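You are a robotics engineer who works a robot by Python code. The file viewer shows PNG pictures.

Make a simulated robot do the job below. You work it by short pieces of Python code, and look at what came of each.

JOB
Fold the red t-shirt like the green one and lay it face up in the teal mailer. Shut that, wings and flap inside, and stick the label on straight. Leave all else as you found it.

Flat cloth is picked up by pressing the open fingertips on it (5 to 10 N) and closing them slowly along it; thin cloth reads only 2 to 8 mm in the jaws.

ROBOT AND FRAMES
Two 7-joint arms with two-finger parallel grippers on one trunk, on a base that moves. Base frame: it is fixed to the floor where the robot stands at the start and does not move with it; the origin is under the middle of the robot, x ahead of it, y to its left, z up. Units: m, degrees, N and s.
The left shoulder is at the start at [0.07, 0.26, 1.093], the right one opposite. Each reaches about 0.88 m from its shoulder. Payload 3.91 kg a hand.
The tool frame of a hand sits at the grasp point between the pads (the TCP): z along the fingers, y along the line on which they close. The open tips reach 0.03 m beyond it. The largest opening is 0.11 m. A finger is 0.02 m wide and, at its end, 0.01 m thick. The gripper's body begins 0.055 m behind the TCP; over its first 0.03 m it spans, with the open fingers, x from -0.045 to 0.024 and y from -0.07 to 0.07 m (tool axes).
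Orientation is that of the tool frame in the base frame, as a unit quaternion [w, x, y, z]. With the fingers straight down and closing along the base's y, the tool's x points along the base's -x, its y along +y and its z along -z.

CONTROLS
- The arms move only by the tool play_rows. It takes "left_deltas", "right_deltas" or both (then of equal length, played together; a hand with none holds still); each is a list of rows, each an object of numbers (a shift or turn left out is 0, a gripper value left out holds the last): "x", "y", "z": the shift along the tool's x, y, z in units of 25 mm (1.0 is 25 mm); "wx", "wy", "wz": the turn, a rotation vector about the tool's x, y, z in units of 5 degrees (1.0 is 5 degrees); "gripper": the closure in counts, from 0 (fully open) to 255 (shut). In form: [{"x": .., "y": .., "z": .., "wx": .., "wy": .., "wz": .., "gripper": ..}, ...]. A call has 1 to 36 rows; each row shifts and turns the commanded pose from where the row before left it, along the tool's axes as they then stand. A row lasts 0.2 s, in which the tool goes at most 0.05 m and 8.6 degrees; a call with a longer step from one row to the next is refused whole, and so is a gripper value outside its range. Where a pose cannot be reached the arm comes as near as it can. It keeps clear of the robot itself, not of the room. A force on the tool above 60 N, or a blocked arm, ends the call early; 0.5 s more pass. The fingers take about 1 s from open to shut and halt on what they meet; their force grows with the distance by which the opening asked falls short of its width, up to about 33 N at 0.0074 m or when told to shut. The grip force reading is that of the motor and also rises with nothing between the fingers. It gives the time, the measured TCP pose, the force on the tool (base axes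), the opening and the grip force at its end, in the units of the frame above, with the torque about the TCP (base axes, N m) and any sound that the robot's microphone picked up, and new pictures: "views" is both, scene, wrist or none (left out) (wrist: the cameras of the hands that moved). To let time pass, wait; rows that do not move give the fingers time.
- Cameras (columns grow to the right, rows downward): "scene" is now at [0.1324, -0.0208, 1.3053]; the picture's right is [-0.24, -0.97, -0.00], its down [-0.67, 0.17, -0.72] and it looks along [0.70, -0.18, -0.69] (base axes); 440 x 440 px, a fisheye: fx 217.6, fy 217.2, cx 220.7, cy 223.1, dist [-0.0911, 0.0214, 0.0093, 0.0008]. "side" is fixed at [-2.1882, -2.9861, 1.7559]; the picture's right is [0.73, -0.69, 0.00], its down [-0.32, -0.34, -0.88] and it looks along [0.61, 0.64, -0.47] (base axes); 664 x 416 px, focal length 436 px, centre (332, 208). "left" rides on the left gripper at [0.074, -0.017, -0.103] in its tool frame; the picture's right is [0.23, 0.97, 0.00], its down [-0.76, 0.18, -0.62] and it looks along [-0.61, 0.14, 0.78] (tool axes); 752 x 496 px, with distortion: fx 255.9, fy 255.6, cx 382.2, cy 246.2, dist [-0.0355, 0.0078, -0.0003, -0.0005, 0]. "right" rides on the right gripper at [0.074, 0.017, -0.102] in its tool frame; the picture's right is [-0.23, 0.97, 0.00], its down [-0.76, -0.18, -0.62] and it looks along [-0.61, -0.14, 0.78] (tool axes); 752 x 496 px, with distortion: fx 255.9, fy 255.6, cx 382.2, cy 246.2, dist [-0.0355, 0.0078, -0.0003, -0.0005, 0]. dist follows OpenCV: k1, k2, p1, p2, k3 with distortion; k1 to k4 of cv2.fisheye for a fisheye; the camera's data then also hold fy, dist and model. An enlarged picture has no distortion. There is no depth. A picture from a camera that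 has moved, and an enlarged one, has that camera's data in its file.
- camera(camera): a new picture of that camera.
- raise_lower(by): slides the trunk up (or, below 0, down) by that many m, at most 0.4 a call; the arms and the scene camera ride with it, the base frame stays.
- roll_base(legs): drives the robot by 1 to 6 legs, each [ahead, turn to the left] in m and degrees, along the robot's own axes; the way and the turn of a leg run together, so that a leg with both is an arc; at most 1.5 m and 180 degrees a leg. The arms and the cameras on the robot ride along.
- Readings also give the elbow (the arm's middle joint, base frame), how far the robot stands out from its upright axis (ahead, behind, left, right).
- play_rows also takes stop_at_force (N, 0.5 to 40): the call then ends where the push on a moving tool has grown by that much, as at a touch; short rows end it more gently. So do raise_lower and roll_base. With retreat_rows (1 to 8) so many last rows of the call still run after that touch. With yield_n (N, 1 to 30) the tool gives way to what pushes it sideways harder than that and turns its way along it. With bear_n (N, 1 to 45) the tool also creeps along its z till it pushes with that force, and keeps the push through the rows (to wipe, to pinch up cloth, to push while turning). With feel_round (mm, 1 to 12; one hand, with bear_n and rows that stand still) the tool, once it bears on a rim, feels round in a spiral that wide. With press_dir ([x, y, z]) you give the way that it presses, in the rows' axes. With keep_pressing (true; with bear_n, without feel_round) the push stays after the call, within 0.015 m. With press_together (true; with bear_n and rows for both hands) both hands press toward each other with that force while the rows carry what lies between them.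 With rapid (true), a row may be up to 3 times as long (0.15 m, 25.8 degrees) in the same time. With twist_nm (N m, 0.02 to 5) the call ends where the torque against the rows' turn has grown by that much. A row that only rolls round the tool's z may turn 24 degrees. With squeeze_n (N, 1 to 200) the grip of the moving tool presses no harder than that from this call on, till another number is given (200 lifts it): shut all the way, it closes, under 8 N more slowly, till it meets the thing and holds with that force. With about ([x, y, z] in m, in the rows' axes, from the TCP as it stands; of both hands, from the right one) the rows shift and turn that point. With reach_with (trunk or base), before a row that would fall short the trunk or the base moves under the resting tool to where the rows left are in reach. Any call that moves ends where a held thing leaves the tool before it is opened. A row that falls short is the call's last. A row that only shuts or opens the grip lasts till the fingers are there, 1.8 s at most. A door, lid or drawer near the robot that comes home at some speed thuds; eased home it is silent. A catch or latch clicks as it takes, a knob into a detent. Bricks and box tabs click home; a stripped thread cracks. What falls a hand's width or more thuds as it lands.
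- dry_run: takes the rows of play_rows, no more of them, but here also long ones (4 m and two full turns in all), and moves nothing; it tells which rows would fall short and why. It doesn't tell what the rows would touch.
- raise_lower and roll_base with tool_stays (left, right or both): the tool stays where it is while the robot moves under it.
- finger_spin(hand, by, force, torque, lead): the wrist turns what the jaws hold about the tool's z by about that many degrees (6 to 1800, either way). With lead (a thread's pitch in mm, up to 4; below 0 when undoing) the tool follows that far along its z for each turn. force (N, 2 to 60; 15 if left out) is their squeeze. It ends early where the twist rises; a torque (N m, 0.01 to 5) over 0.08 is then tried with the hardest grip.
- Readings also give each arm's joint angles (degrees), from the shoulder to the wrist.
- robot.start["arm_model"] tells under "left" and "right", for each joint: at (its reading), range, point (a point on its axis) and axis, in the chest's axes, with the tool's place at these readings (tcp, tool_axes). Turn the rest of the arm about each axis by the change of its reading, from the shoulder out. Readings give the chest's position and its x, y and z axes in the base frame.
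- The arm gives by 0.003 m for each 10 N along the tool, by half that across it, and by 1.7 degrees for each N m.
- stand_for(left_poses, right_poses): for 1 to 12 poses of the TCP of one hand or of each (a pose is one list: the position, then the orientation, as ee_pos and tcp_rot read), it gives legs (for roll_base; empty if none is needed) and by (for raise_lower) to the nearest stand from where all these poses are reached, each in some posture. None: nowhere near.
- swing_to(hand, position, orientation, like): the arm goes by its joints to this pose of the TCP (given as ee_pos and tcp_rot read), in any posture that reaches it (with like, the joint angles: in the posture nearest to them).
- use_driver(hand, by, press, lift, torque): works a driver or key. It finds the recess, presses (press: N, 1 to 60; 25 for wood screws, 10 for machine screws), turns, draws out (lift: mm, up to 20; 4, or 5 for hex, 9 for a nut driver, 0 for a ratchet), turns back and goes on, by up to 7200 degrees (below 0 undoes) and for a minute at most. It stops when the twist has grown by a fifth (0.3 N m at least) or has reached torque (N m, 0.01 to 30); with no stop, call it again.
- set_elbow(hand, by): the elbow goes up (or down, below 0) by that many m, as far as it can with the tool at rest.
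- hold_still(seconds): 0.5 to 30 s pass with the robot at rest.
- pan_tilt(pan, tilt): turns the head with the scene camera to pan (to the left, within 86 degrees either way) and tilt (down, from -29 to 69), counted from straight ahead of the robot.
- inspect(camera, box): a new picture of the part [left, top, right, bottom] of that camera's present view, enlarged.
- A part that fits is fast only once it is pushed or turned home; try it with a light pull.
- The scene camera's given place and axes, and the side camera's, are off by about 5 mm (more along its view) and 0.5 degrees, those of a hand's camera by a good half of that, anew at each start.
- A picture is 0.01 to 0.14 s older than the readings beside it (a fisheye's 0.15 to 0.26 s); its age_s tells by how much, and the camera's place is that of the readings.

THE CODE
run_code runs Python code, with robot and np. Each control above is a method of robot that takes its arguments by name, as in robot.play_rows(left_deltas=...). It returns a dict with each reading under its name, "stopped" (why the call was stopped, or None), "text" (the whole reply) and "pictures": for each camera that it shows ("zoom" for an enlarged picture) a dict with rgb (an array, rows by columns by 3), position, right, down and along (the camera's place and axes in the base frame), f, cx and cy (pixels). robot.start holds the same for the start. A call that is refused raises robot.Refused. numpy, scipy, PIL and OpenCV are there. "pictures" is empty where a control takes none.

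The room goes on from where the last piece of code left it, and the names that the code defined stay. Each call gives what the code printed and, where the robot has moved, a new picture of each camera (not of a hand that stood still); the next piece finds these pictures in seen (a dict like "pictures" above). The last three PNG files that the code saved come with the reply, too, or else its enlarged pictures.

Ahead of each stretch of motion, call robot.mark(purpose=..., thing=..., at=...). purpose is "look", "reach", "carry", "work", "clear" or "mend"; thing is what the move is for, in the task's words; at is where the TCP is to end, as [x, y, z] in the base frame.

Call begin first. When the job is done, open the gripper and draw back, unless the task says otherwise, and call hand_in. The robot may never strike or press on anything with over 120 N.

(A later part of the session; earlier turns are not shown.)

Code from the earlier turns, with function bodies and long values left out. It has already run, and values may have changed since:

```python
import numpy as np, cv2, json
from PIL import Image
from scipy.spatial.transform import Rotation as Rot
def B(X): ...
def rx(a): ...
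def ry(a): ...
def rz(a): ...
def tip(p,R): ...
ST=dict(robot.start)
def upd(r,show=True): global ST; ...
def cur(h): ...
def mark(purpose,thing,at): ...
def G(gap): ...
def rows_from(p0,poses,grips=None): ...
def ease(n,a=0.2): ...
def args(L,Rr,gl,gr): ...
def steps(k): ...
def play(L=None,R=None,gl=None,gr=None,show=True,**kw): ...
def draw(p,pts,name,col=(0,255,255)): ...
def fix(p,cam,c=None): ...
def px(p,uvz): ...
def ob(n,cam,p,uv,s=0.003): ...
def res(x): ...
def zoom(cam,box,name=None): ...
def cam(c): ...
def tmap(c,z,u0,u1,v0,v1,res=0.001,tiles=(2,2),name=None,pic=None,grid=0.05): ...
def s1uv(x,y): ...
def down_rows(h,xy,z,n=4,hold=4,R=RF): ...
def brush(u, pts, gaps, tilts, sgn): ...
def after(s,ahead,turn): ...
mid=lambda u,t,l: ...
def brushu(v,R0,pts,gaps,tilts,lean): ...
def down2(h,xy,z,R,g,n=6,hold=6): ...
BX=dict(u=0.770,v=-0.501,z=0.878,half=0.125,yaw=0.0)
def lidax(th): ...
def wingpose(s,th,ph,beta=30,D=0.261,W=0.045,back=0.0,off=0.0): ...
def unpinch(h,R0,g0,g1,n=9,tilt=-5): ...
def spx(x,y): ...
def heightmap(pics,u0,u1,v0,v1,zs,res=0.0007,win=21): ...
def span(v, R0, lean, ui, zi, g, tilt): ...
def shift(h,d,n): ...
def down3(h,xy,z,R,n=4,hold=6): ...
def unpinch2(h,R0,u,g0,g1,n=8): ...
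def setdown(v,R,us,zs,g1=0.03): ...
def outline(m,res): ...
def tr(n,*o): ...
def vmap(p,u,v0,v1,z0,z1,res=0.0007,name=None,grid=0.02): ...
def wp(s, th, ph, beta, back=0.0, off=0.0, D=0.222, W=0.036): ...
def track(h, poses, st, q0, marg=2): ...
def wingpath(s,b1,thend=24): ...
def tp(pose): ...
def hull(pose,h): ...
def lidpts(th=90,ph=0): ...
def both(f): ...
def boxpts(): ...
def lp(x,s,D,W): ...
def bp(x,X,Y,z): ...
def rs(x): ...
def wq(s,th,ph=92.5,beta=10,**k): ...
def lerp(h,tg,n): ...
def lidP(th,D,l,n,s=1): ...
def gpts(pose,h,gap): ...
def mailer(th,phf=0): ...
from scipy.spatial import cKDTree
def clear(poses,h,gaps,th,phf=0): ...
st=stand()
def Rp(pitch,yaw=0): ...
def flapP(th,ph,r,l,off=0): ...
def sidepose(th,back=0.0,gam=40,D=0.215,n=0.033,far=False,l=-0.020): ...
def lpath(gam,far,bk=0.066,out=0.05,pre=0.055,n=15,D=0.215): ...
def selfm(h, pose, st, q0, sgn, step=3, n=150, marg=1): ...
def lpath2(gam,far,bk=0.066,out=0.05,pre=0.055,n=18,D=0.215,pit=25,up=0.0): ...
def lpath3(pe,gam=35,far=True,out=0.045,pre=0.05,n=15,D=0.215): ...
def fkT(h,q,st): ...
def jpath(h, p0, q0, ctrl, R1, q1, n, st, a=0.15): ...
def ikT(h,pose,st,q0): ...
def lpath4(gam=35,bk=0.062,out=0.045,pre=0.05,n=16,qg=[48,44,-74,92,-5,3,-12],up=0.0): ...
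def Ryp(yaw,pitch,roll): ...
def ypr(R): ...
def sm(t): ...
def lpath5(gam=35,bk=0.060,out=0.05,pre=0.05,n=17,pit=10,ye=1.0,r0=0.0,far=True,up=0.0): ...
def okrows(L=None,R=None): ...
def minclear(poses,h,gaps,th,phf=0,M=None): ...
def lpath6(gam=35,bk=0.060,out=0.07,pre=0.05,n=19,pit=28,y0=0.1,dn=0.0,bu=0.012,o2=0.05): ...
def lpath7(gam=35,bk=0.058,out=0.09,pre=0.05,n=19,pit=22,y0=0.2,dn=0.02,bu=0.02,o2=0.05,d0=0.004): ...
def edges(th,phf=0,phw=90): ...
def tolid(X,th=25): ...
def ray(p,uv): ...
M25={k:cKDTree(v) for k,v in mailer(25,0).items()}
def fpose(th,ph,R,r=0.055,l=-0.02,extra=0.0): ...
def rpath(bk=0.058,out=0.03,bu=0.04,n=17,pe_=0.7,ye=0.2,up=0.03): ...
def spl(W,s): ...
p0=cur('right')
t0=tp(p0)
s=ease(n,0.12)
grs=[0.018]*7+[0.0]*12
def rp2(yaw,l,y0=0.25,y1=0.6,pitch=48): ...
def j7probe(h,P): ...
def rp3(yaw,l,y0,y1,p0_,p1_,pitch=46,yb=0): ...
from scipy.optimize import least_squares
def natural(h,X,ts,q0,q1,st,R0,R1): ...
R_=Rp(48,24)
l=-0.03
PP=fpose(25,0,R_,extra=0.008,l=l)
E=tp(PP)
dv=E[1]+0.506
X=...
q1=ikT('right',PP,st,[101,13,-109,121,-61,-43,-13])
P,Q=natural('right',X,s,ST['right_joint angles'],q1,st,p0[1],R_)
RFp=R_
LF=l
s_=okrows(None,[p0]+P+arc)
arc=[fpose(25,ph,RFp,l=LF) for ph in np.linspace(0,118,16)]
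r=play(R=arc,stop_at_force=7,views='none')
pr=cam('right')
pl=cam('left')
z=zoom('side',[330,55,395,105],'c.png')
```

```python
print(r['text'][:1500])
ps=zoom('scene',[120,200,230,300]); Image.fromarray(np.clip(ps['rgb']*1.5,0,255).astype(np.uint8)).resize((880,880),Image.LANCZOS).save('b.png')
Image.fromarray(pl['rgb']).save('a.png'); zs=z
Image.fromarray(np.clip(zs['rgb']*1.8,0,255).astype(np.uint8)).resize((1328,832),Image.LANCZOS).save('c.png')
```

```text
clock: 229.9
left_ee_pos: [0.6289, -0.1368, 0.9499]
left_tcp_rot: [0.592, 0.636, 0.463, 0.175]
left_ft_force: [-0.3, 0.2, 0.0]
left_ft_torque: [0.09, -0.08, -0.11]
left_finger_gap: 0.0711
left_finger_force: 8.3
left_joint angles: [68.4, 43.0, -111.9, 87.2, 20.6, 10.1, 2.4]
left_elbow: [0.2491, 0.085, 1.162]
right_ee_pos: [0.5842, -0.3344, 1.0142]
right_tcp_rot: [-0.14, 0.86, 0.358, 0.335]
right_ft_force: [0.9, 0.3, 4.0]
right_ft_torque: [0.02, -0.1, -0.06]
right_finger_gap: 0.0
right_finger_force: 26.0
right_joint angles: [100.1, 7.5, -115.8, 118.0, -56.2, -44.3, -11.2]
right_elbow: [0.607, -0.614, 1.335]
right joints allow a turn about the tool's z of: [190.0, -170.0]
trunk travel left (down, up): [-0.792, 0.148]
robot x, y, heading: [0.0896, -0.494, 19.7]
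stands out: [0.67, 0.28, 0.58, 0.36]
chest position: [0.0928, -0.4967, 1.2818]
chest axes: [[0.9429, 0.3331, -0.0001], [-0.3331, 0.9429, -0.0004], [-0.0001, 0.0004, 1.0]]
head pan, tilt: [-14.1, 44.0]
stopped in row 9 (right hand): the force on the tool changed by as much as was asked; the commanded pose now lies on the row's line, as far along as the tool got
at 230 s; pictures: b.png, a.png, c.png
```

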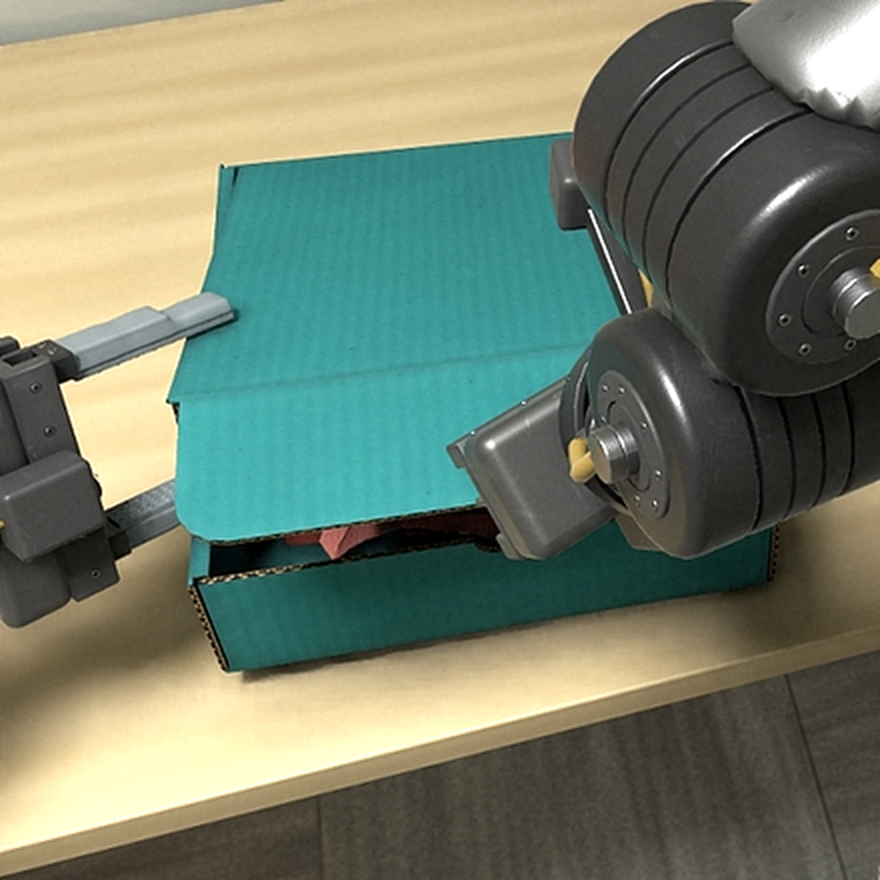

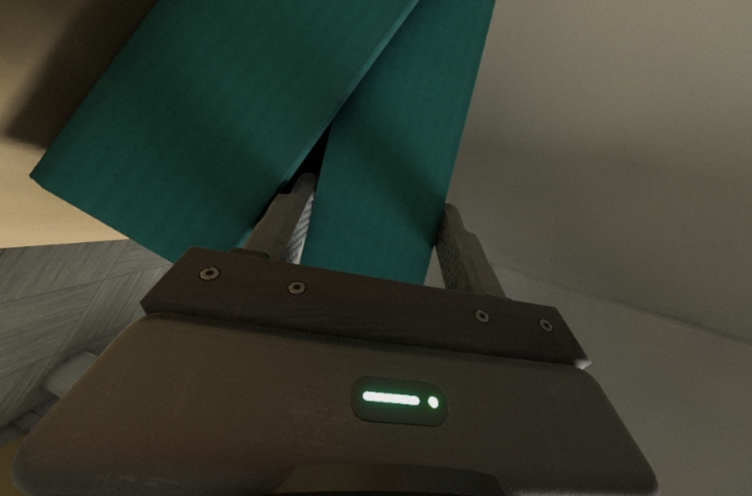

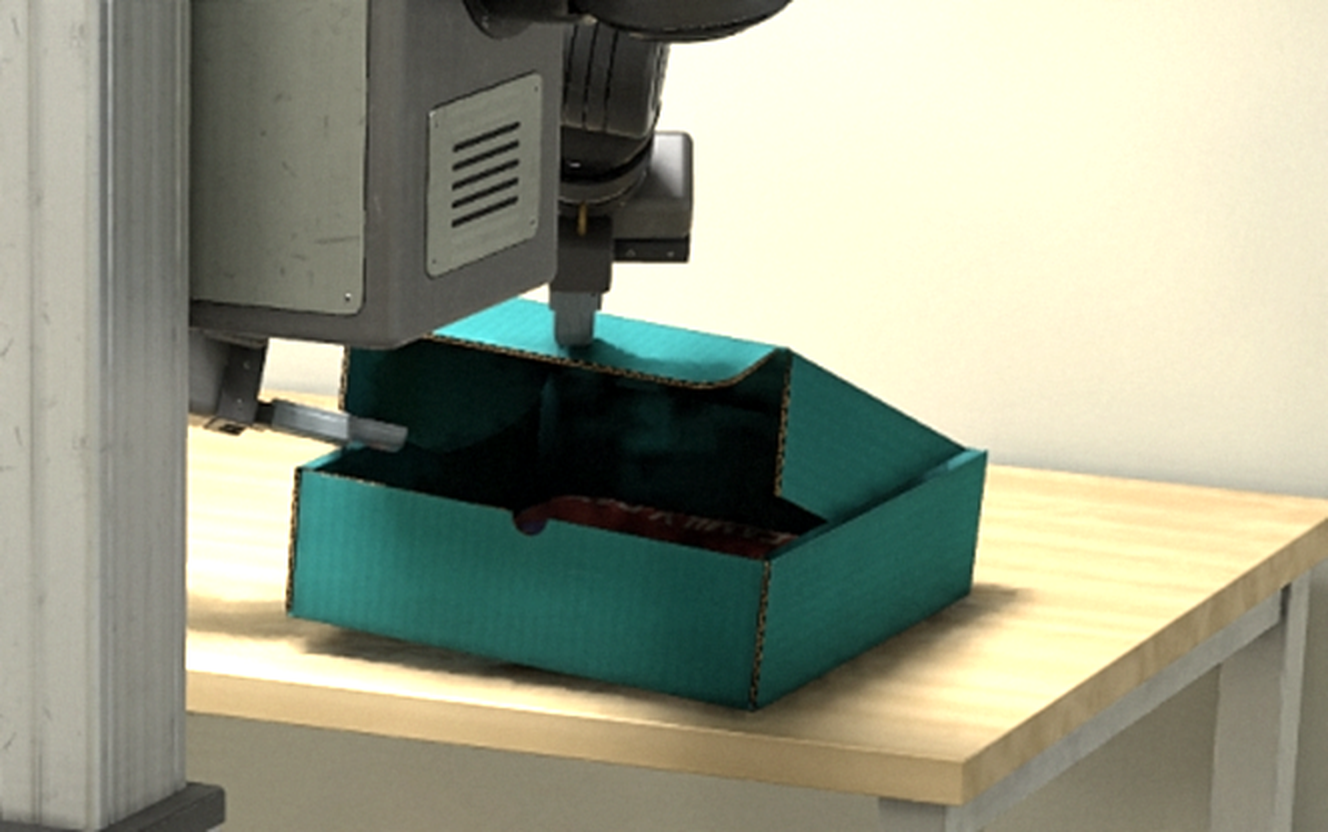

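```python
def mpt(x,key):
    # x: hinge centre (3), yaw, pitch, roll, th, ph ; key: ('b',x,y,z) box point, ('l',D,y,n) lid point, ('f',r,y) flap point
    Rm=rz(x[3])@ry(x[4])@rx(x[5]); t=np.radians(x[6]); f=np.radians(x[7]); d=np.array([-np.cos(t),0,np.sin(t)]); nin=np.array([-np.sin(t),0,-np.cos(t)]); e=np.array([0,1.,0])
    if key[0]=='b': p=np.array([key[1],key[2],key[3]-0.883])
    elif key[0]=='l': p=d*key[1]+e*key[2]+nin*key[3]
    else: p=d*0.289+(np.cos(f)*d+np.sin(f)*nin)*key[1]+e*key[2]
    return np.array(x[:3])+Rm@p
def fitm(obs,lines,x0,free=range(8),verbose=True):
    free=list(free); x0=np.array(x0,float)
    def res(y):
        x=x0.copy(); x[free]=y; o=[]
        for p,uv,key in obs:
            X=B(mpt(x,key))-p['position']; dd=ray(p,uv)[0]; w=0.3 if np.linalg.norm(X)>2 else 1; o+=list(w*(X-dd*(X@dd)))
        for p,uv,k1,k2 in lines:
            A_=B(mpt(x,k1)); v=B(mpt(x,k2))-A_; dd=ray(p,uv)[0]; nn=np.cross(v,dd); o.append((A_-p['position'])@nn/np.linalg.norm(nn))
        return np.array(o)*1000
    s_=least_squares(res,x0[free],x_scale=np.array([.01,.01,.01,2,2,2,2,5])[free]); x=x0.copy(); x[free]=s_.x
    if verbose: print('fit',x.round(4),'rms %.1f max %.1f'%(np.sqrt((s_.fun**2).mean()),abs(s_.fun).max()))
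    return x
h2=lambda a_,b_:(a_/2,b_/2)
FLt,FLb,FRt,FRb,RLt,RRt,RRb=[('b',)+k for k in((-.291,.139,.881),(-.291,.139,.8),(-.291,-.139,.881),(-.291,-.139,.8),(0,.139,.881),(0,-.139,.881),(0,-.139,.8))]
LL,LR=('l',.288,.127,0),('l',.288,-.127,0); FE=(('f',.072,.1),('f',.072,-.1))
obs=[(ps,h2(220,166),RLt),(ps,h2(167,401),LL),(ps,h2(189,586),FLt),(ps,h2(227,671),FLb),(ps,h2(772,580),FRb),(pl,(30,177),FLb),(pr,(185,79),LL),(pr,(580,176),LR)]
obs+=[(zs,h2(*a_),k) for a_,k in(((298,467),FLt),((288,612),FLb),((767,560),FRt),((752,708),FRb),((987,452),RRt),((970,594),RRb),((788,351),LR))]
lines=[(pr,(210,200))+FE,(pr,(340,236))+FE,(ps,h2(230,541))+FE,(ps,h2(470,505))+FE]
x0=[BX['u'],BX['v'],0.883,BX['yaw'],0,0,25,35]; xm=fitm(obs,lines,x0)
for k in(FLb,FRb,RRb,('b',0,.139,.8),LL,LR,('f',0,-0.03),('f',0.072,-0.03)): print(k,mpt(xm,k).round(3))
```

```text
fit [ 0.7582 -0.4987  0.9015 -2.9211 -0.2643  2.4474 20.1733 28.1237] rms 2.5 max 6.5
('b', -0.291, 0.139, 0.8) [ 0.475 -0.342  0.823]
('b', -0.291, -0.139, 0.8) [ 0.461 -0.619  0.811]
('b', 0, -0.139, 0.8) [ 0.752 -0.634  0.813]
('b', 0, 0.139, 0.8) [ 0.766 -0.356  0.825]
('l', 0.288, 0.127, 0) [ 0.494 -0.362  1.005]
('l', 0.288, -0.127, 0) [ 0.481 -0.616  0.994]
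('f', 0, -0.03) [ 0.485 -0.519  0.999]
('f', 0.072, -0.03) [ 0.414 -0.515  0.988]
at 230 s; pictures: none, as the robot has not moved
```

```python
def fitm(obs,lines,x0,free=range(8),verbose=True):
    free=list(free); x0=np.array(x0,float)
    def res(y):
        x=x0.copy(); x[free]=y; o=[]; far=[]
        for p,uv,key in obs:
            X=B(mpt(x,key))-p['position']; dd=ray(p,uv)[0]; v=X-dd*(X@dd)
            if np.linalg.norm(X)>2: far.append(v)
            else: o+=list(v)
        if far: far=np.array(far); o+=list(0.6*(far-far.mean(0)).ravel())
        for p,uv,k1,k2 in lines:
            A_=B(mpt(x,k1)); v=B(mpt(x,k2))-A_; dd=ray(p,uv)[0]; nn=np.cross(v,dd); o.append((A_-p['position'])@nn/np.linalg.norm(nn))
        return np.array(o)*1000
    s_=least_squares(res,x0[free],x_scale=np.array([.01,.01,.01,2,2,2,2,5])[free]); x=x0.copy(); x[free]=s_.x
    if verbose: print('fit',x.round(4),'rms %.1f max %.1f'%(np.sqrt((s_.fun**2).mean()),abs(s_.fun).max()))
    return x
xm=fitm(obs,lines,x0)
for k in(FLb,FRb,RRb,('b',0,.139,.8),LL,LR,('f',0,-0.03),('f',0.072,-0.03)): print(k,mpt(xm,k).round(3))
```

```text
fit [ 0.7589 -0.4969  0.8962 -2.6496 -0.3609  3.9662 20.5356 26.5483] rms 0.7 max 1.6
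('b', -0.291, 0.139, 0.8) [ 0.475 -0.339  0.821]
('b', -0.291, -0.139, 0.8) [ 0.463 -0.616  0.802]
('b', 0, -0.139, 0.8) [ 0.753 -0.63   0.804]
('b', 0, 0.139, 0.8) [ 0.766 -0.353  0.823]
('l', 0.288, 0.127, 0) [ 0.494 -0.365  1.004]
('l', 0.288, -0.127, 0) [ 0.483 -0.618  0.987]
('f', 0, -0.03) [ 0.486 -0.521  0.994]
('f', 0.072, -0.03) [ 0.415 -0.517  0.986]
at 230 s; pictures: none, as the robot has not moved
```

```python
r=robot.hold_still(seconds=0.5); upd(r); print([l for l in r['text'].split('\n') if 'force' in l or 'torque' in l])
```

```text
t 230.4 stopped: None | stand [-0.094 -0.497 -1.849  1.282]
  left tip [ 0.5515 -0.381   0.9429] z [ 0.5  -0.83 -0.24] x [ 0.76  0.56 -0.33] F [0. 0. 0.] gap 0.0711 gf 8.3 q [68, 43, -112, 87, 20, 10, 2]
  right tip [ 0.4417 -0.5157  0.9922] z [ 0.62  0.27 -0.74] x [0.67 0.3  0.68] F [1.1 0.2 3.2] gap 0.0 gf 25.9 q [100, 8, -116, 118, -56, -44, -11]
['left_ft_force: [0.0, 0.0, 0.0]', 'left_mean force: [-0.13, 0.02, 0.03]', 'left_ft_torque: [0.1, -0.06, -0.08]', 'left_finger_force: 8.3', 'right_ft_force: [1.0, 0.6, 3.2]', 'right_mean force: [1.04, 0.42, 3.43]', 'right_ft_torque: [0.02, -0.09, -0.06]', 'right_finger_force: 25.9']
at 230 s; pictures: scene, side
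```

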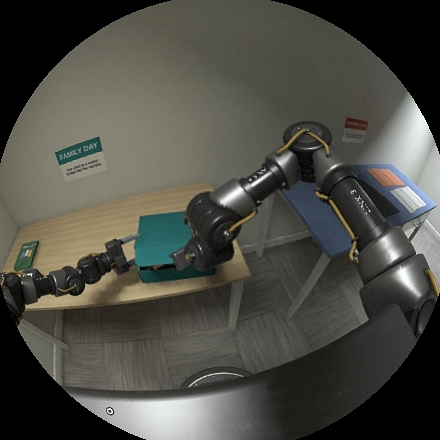

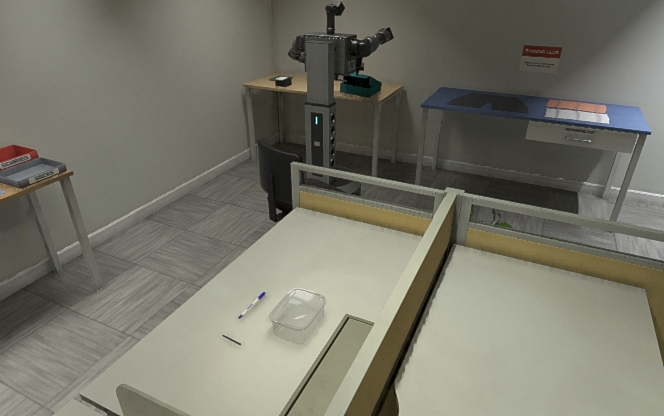

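```python
Rm=rz(xm[3])@ry(xm[4])@rx(xm[5]); t=np.radians(xm[6]); Al=Rm@np.array([[-np.cos(t),0,np.sin(t)],[0,1,0],[-np.sin(t),0,-np.cos(t)]]).T
g=Al.T@(tp(cur('left'))-xm[:3]); print('grip in lid',g.round(4)); gr_=Al.T@(tp(cur('right'))-xm[:3]); print('right tip in lid',gr_.round(4))
BX0=dict(BX); c_=mpt(xm,RRb); BX['yaw']=xm[3]; hc=c_+rz(xm[3])@np.array([0,0.139,0]); BX['u'],BX['v']=hc[0],hc[1]; print(BX)
TL=20.5
PS=sidepose(TL,0,35-(xm[3]-BX0['yaw']),D=g[0],n=0.0335,far=True,l=g[1]-BX['half']); print(tp(PS).round(4),tp(cur('left')).round(4),ypr(PS[1]).round(1),ypr(cur('left')[1]).round(1))
print(tp(fpose(TL,26.5,RFp,l=-0.03)).round(4),tp(cur('right')).round(4))
LA=lerp('left',PS,6); RA=lerp('right',fpose(TL,36,RFp,l=-0.028,r=0.054),6)
def arcB(yaw1,l1,ph1=120,n=22,pit=48):
    out=[]
    for t in ease(n,0.1):
        k=sm(t/0.7); ph=np.interp(t,[0,0.6,1],[36,72,ph1]); out.append(fpose(TL,ph,Rp(48+(pit-48)*k,24+(yaw1-24)*k),l=-0.028+(l1+0.028)*k,r=0.054))
    return out
print(okrows(LA,RA))
for yaw1 in(36,44,52):
    for l1 in(0.05,0.065,0.08):
        Pb=arcB(yaw1,l1); GL=cKDTree(np.vstack(list(gpts(PS,'left',0.07).values())))
        print(yaw1,l1,okrows(LA+[PS]*len(Pb),RA+Pb),min(round(GL.query(np.vstack(list(gpts(p,'right',0).values())))[0].min(),3) for p in Pb))
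```

```text
grip in lid [0.2129 0.1093 0.0365]
right tip in lid [ 0.3304 -0.0265  0.017 ]
{'u': np.float64(0.7597368555814363), 'v': np.float64(-0.49088953652610257), 'z': 0.883, 'half': 0.1268, 'yaw': np.float64(-2.6495564514802434)}
[ 0.5538 -0.3719  0.9262] [ 0.5515 -0.381   0.9429] [ -58.4   11.9 -106.8] [ -58.8   13.8 -109.6]
[ 0.4325 -0.5058  0.9859] [ 0.4417 -0.5157  0.9922]
OK
36 0.05 OK 0.072
36 0.065 OK 0.064
36 0.08 OK 0.056
44 0.05 OK 0.073
44 0.065 OK 0.064
44 0.08 OK 0.056
52 0.05 OK 0.073
52 0.065 OK 0.063
52 0.08 OK 0.055
at 230 s; pictures: scene, side
```

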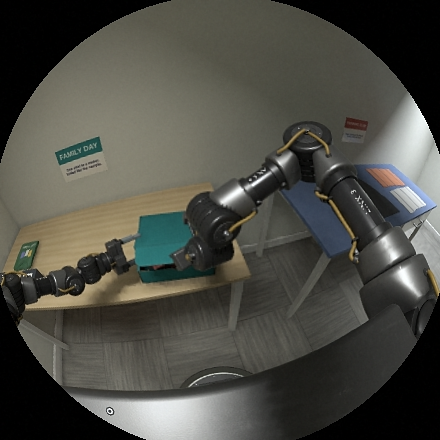

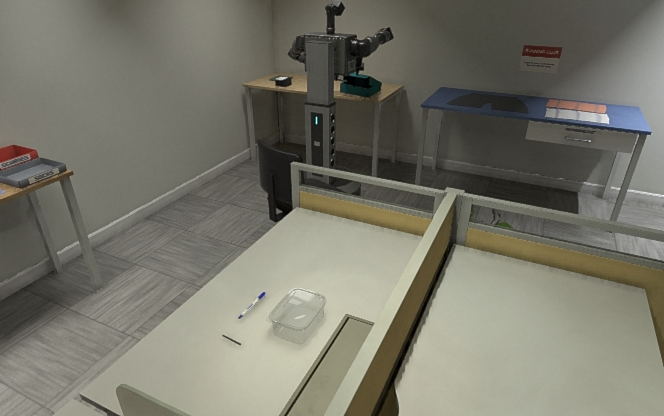

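```python
PS=sidepose(TL,0,35-(xm[3]-BX0['yaw']),D=g[0],n=0.037,far=True,l=g[1]-BX['half'])
LA=lerp('left',PS,6); RA=lerp('right',fpose(TL,40,RFp,l=-0.024,r=0.047),6); print(okrows(LA,RA))
mark('mend','mailer',PS[0])
r=play(L=LA,R=RA,stop_at_force=10,views='none')
def look(th,ph):
    global pl,pr,ps,zs
    pr=cam('right'); pl=cam('left'); zs=zoom('side',[330,55,395,105]); ps=zoom('scene',[120,200,230,300])
    draw(pr,edges(th,ph),'a.png',(255,0,0)); draw(pl,edges(th,ph),'b.png',(255,0,0))
    Image.fromarray(np.clip(zs['rgb']*1.8,0,255).astype(np.uint8)).save('c.png')
look(TL,40)
```

```text
OK
t 232.1 stopped: None | stand [-0.095 -0.498 -1.874  1.282]
  left tip [ 0.553  -0.3733  0.9249] z [ 0.52 -0.83 -0.2 ] x [ 0.78  0.56 -0.29] F [ 1.3 -1.5  2. ] gap 0.0705 gf 5.9 q [65, 42, -111, 83, 25, 13, 0]
  right tip [ 0.4407 -0.5021  0.9761] z [ 0.61  0.27 -0.74] x [0.68 0.3  0.67] F [ 0.3 -2.5  6.6] gap 0.0 gf 25.8 q [98, 5, -116, 115, -56, -44, -12]
at 232 s; pictures: scene, right, left, side, a.png, b.png, c.png
```

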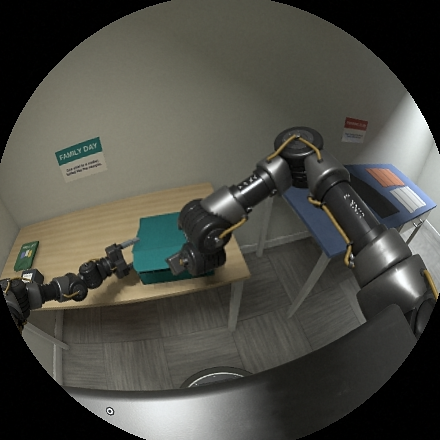

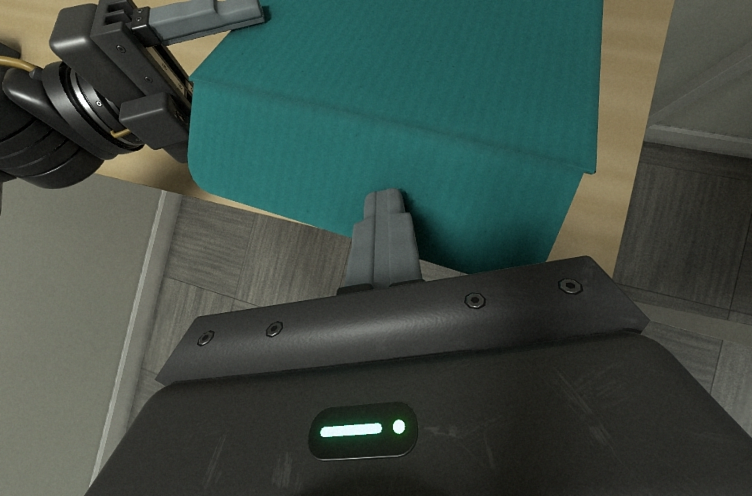

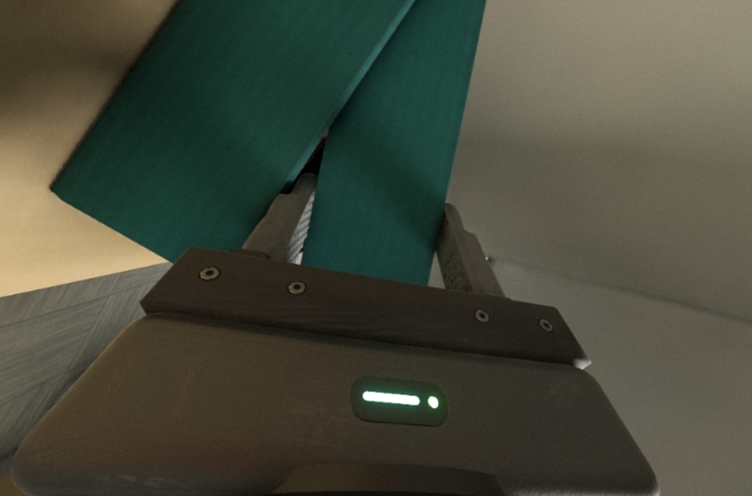

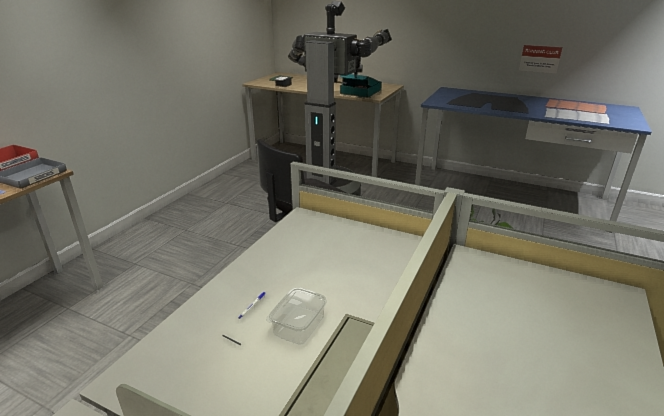

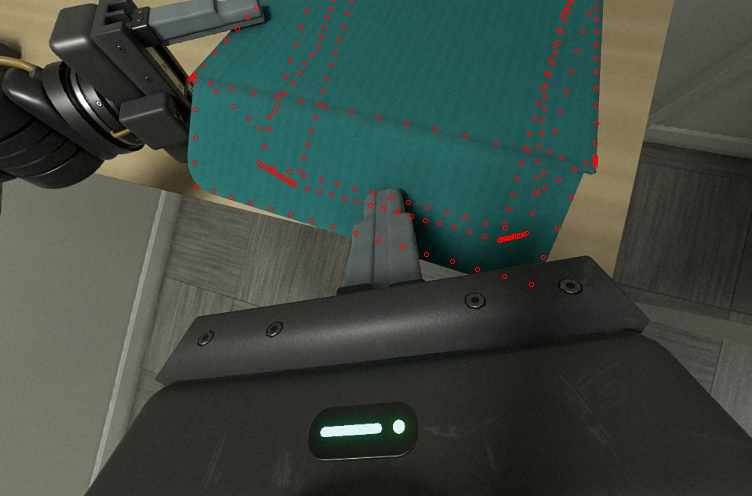

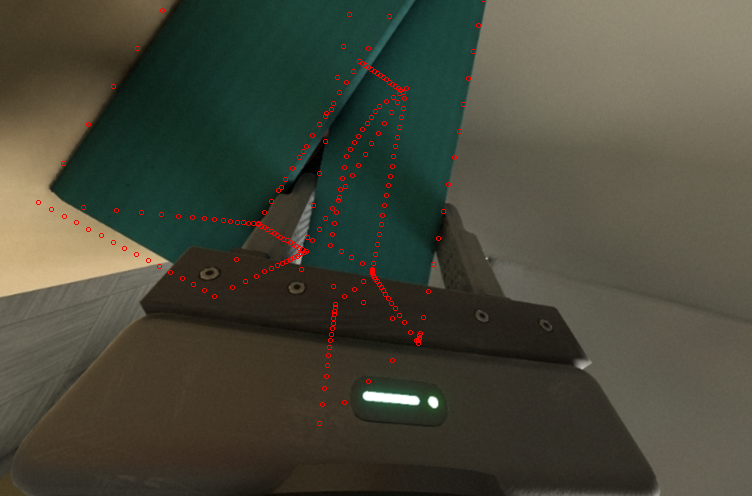

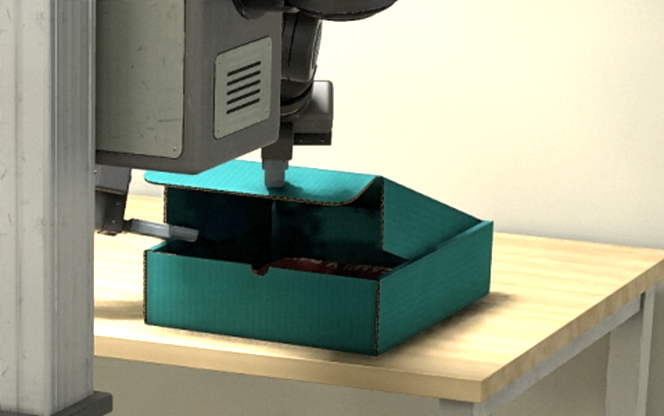

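```python
BX['u']+=0.001; BX['v']-=0.0015
Pb=[]
for t in ease(14,0.12):
    Pb.append(fpose(TL,40+36*t,Rp(48,24+16*t),l=-0.022+0.097*t,r=0.047+0.010*min(1,t*2)))
hl=[cur('left')]*len(Pb); print(okrows(hl,Pb))
mark('work','mailer flap',Pb[-1][0])
r=robot.play_rows(left_deltas=[dict(gripper=255)]*len(Pb),right_deltas=rows_from(cur('right'),Pb),squeeze_n=12,stop_at_force=12,views='none'); upd(r)
look(TL,76)
```

```text
OK
t 236.8 stopped: None | stand [-0.094 -0.497 -1.849  1.281]
  left tip [ 0.5539 -0.3708  0.9239] z [ 0.51 -0.83 -0.21] x [ 0.78  0.55 -0.29] F [3.8 3.6 1. ] gap 0.0699 gf 11.8 q [65, 42, -111, 83, 24, 14, 0]
  right tip [ 0.4535 -0.4037  0.94  ] z [ 0.51  0.43 -0.75] x [0.57 0.48 0.67] F [-4.  -4.4  3.4] gap 0.0 gf 25.3 q [92, 0, -117, 99, -36, -36, -43]
at 237 s; pictures: scene, right, side, a.png, b.png, c.png
```

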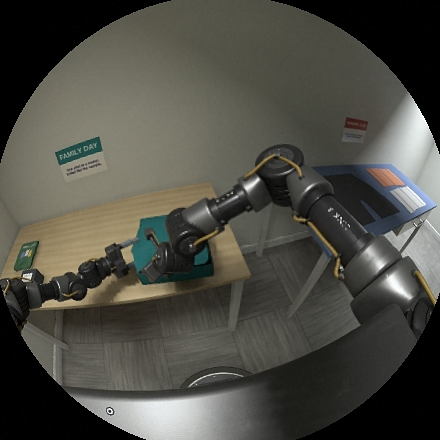

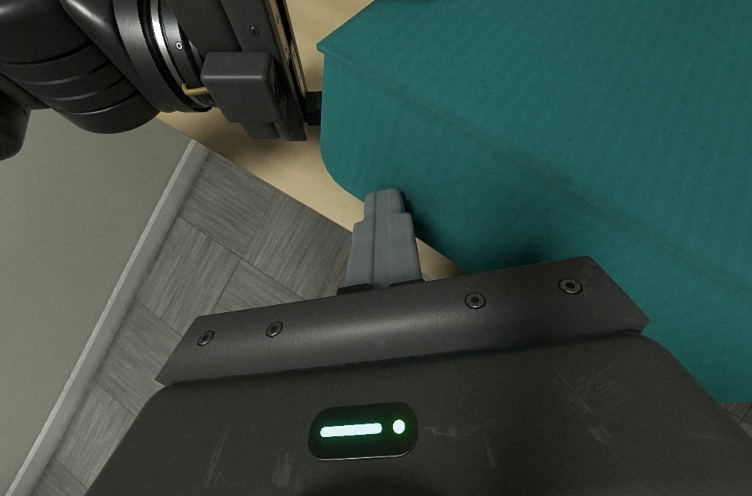

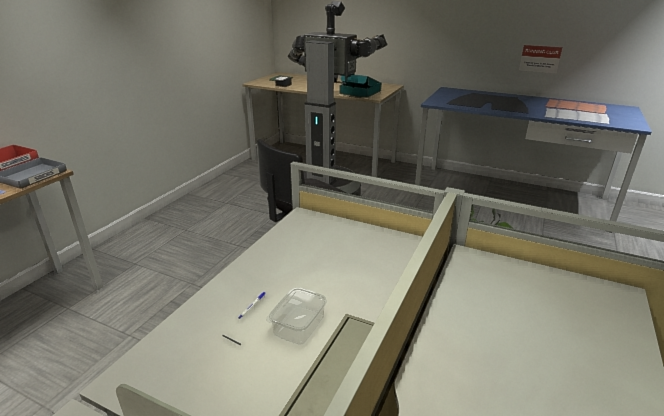

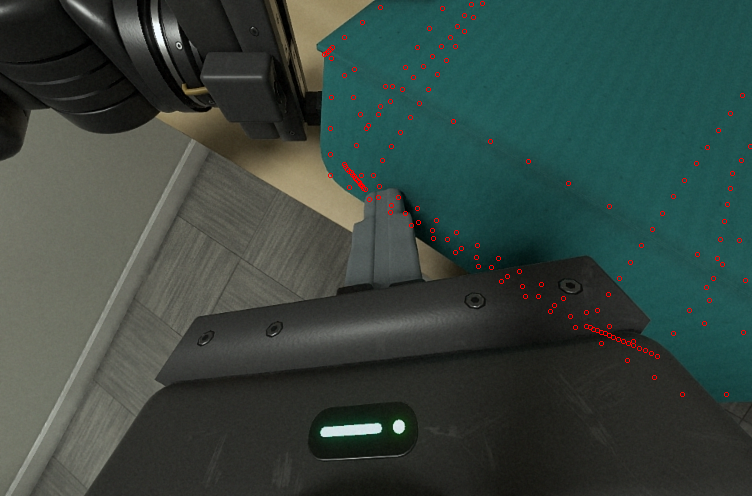

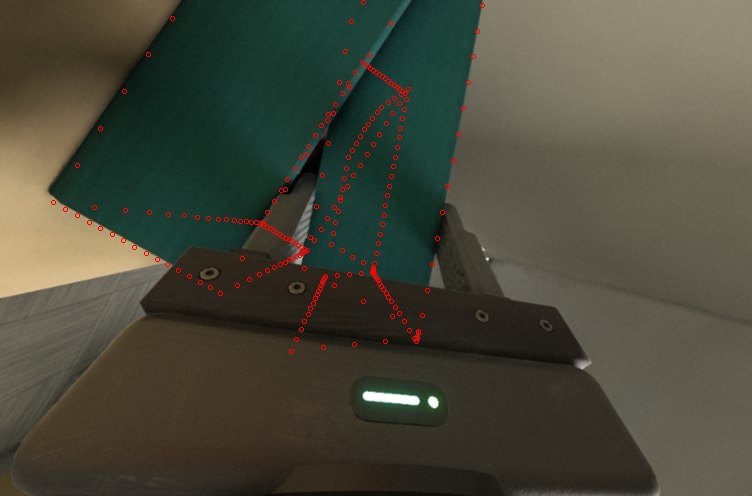

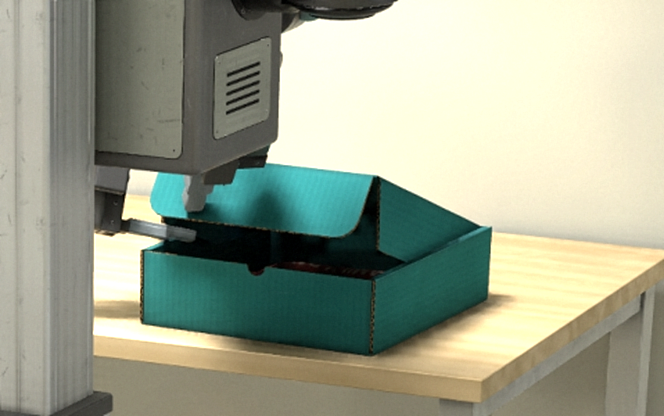

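```python
obs=[(pr,(317,45),LL),(pl,(49,190),FLb)]+[(zs,a_,k) for a_,k in(((143,251),FLt),((141,323),FLb),((372,281),FRt),((371,354),FRb),((492,227),RRt),((487,298),RRb),((379,177),LR))]
CR=(('l',.289,.1,0),('l',.289,-.1,0))
lines=[(pr,(345,190))+FE,(pr,(450,260))+FE,(pr,(430,108))+CR,(pr,(720,295))+CR,(pl,(160,12),FLb,('b',0,.139,.8)),(pl,(480,20),LL,('l',0,.127,0)),(pr,(372,3),LL,('l',0,.127,0))]
xm=fitm(obs,lines,[BX['u'],BX['v'],0.883,BX['yaw'],0,0,20.5,72],free=[0,1,3,6,7])
xm2=fitm(obs,lines,xm)
def setBX(x): BX['u'],BX['v'],BX['yaw']=x[0],x[1],x[3]
setBX(xm); TL=xm[6]
def inlid(X,th):
    Y=tolid(X,th); return np.array([Y[0],Y[1]+BX['half'],Y[2]])
t_=inlid(tp(cur('right')),TL); print(t_.round(4),np.hypot(t_[0]-.289,t_[2]),np.degrees(np.arctan2(t_[2],t_[0]-.289)))
print(tp(fpose(TL,xm[7],cur('right')[1],l=t_[1],r=0.057)).round(4),tp(cur('right')).round(4))
draw(pr,edges(TL,xm[7]),'a.png',(255,0,0))
```

```text
fit [ 0.7581 -0.4967  0.883  -5.0815  0.      0.     20.0537 71.5931] rms 1.0 max 2.1
fit [ 0.7583 -0.4965  0.884  -5.0642 -0.1145  0.1899 19.9638 71.6345] rms 1.0 max 1.9
[0.3123 0.0656 0.0533] 0.058194201132829255 66.37092065429955
[ 0.453  -0.4037  0.9416] [ 0.4535 -0.4037  0.94  ]
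at 237 s; pictures: a.png
```

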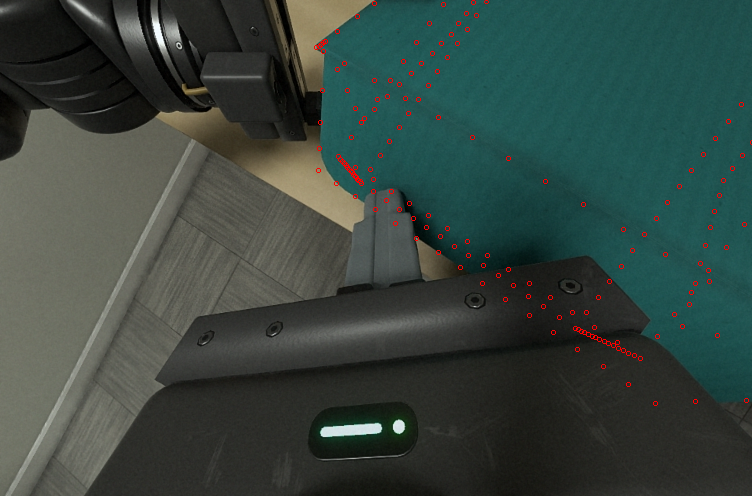

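```python
def Rq(ph): return Rp(np.interp(ph,[72,135],[48,36]),np.interp(ph,[72,135],[40,34]))
def fq(ph): return fpose(TL,ph,Rq(ph),l=np.interp(ph,[72,135],[0.066,0.078]),r=0.057)
Pb=[fq(72+(134-72)*t) for t in ease(10,0.12)]; print(okrows(None,Pb))
for p,ph in((Pb[4],103),(Pb[-1],134)): clear([p],'right',[0],TL,ph)
GL=cKDTree(np.vstack(list(gpts(cur('left'),'left',0.07).values()))); print([round(GL.query(np.vstack(list(gpts(p,'right',0).values())))[0].min(),3) for p in Pb])
mark('work','mailer flap',Pb[-1][0])
r=play(R=Pb,stop_at_force=10,views='none')
look(TL,134)
```

```text
OK
0 [ 0.476 -0.399  0.927] 0 [(1, 'fing', 'flap'), (16, 'rail', 'flap'), (17, 'rail', 'lid')] zmin 0.920
0 [ 0.505 -0.396  0.924] 0 [(0, 'rail', 'lid'), (1, 'fing', 'flap'), (2, 'rail', 'flap')] zmin 0.916
[np.float64(0.067), np.float64(0.066), np.float64(0.064), np.float64(0.063), np.float64(0.062), np.float64(0.061), np.float64(0.057), np.float64(0.052), np.float64(0.048), np.float64(0.045)]
t 239.6 stopped: None | stand [-0.094 -0.497 -1.843  1.281]
  left tip [ 0.5541 -0.3708  0.9243] z [ 0.52 -0.83 -0.21] x [ 0.78  0.56 -0.29] F [3.2 2.8 1.6] gap 0.0699 gf 11.7 q [65, 42, -111, 83, 24, 13, 0]
  right tip [ 0.5037 -0.3941  0.923 ] z [ 0.66  0.45 -0.6 ] x [0.49 0.34 0.8 ] F [-4.3 -1.3  1.2] gap 0.0 gf 25.4 q [86, -1, -122, 92, -18, -46, -53]
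at 240 s; pictures: scene, right, side, a.png, b.png, c.png
```

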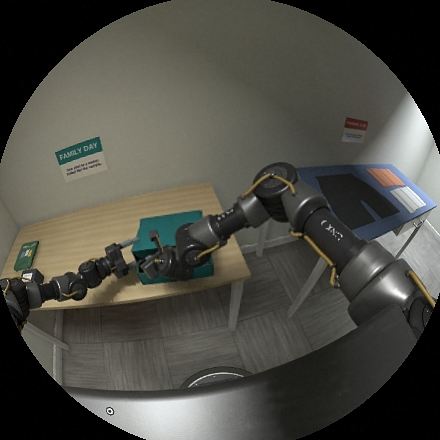

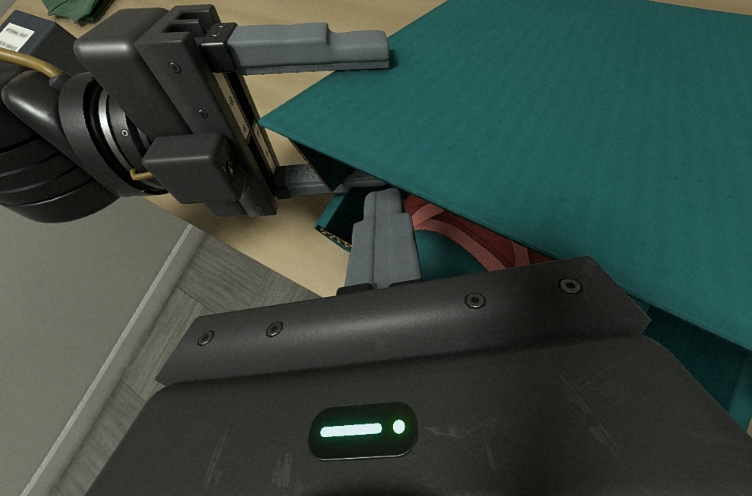

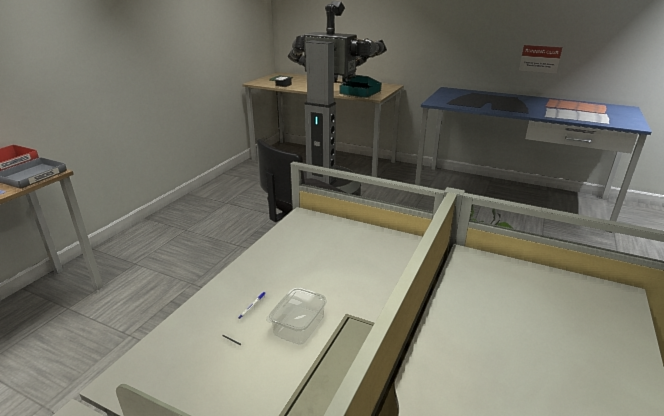

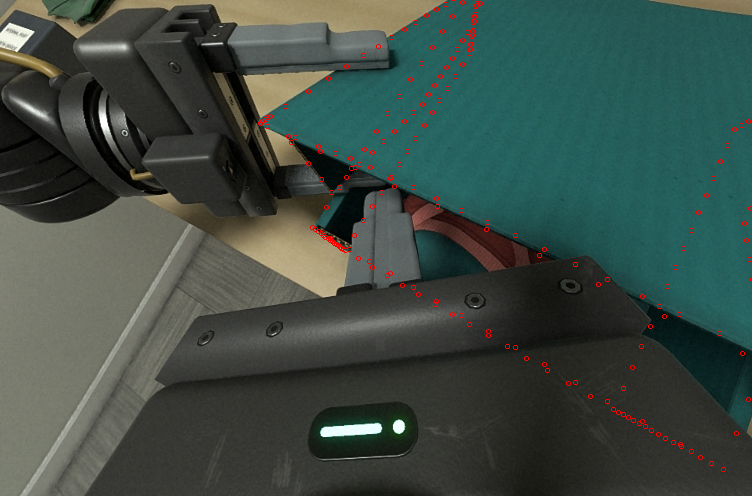

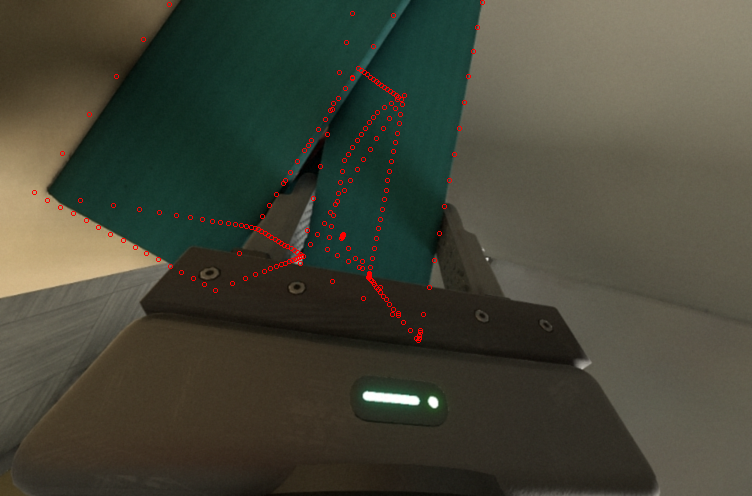

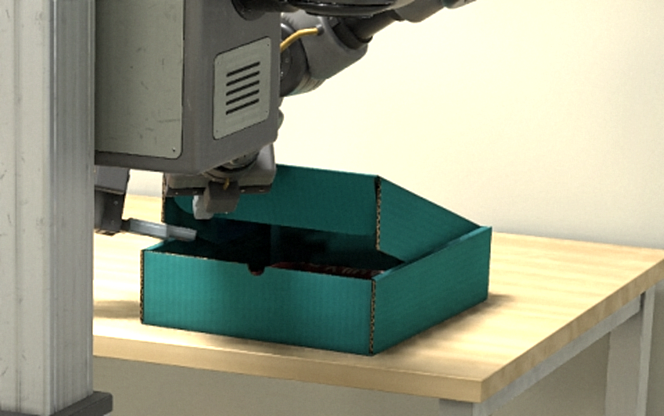

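```python
Pb=[fpose(TL,134+(96-134)*t,Rp(36+4*t,34),l=0.078-0.004*t,r=0.057-0.004*t) for t in ease(6,0.15)]; print(okrows(None,Pb))
mark('clear','mailer flap',Pb[-1][0])
r=play(R=Pb,views='none')
look(TL,100)
```

```text
OK
t 241.0 stopped: None | stand [-0.094 -0.497 -1.849  1.282]
  left tip [ 0.5539 -0.3729  0.9244] z [ 0.51 -0.83 -0.21] x [ 0.78  0.55 -0.29] F [ 3.2 -1.7  2.3] gap 0.0702 gf 12.3 q [65, 42, -111, 83, 24, 13, 0]
  right tip [ 0.4741 -0.3968  0.9328] z [ 0.64  0.43 -0.64] x [0.54 0.35 0.77] F [-2.2  1.  -1. ] gap 0.0 gf 26.1 q [87, -1, -118, 97, -29, -48, -45]
at 241 s; pictures: scene, right, side, a.png, b.png, c.png
```

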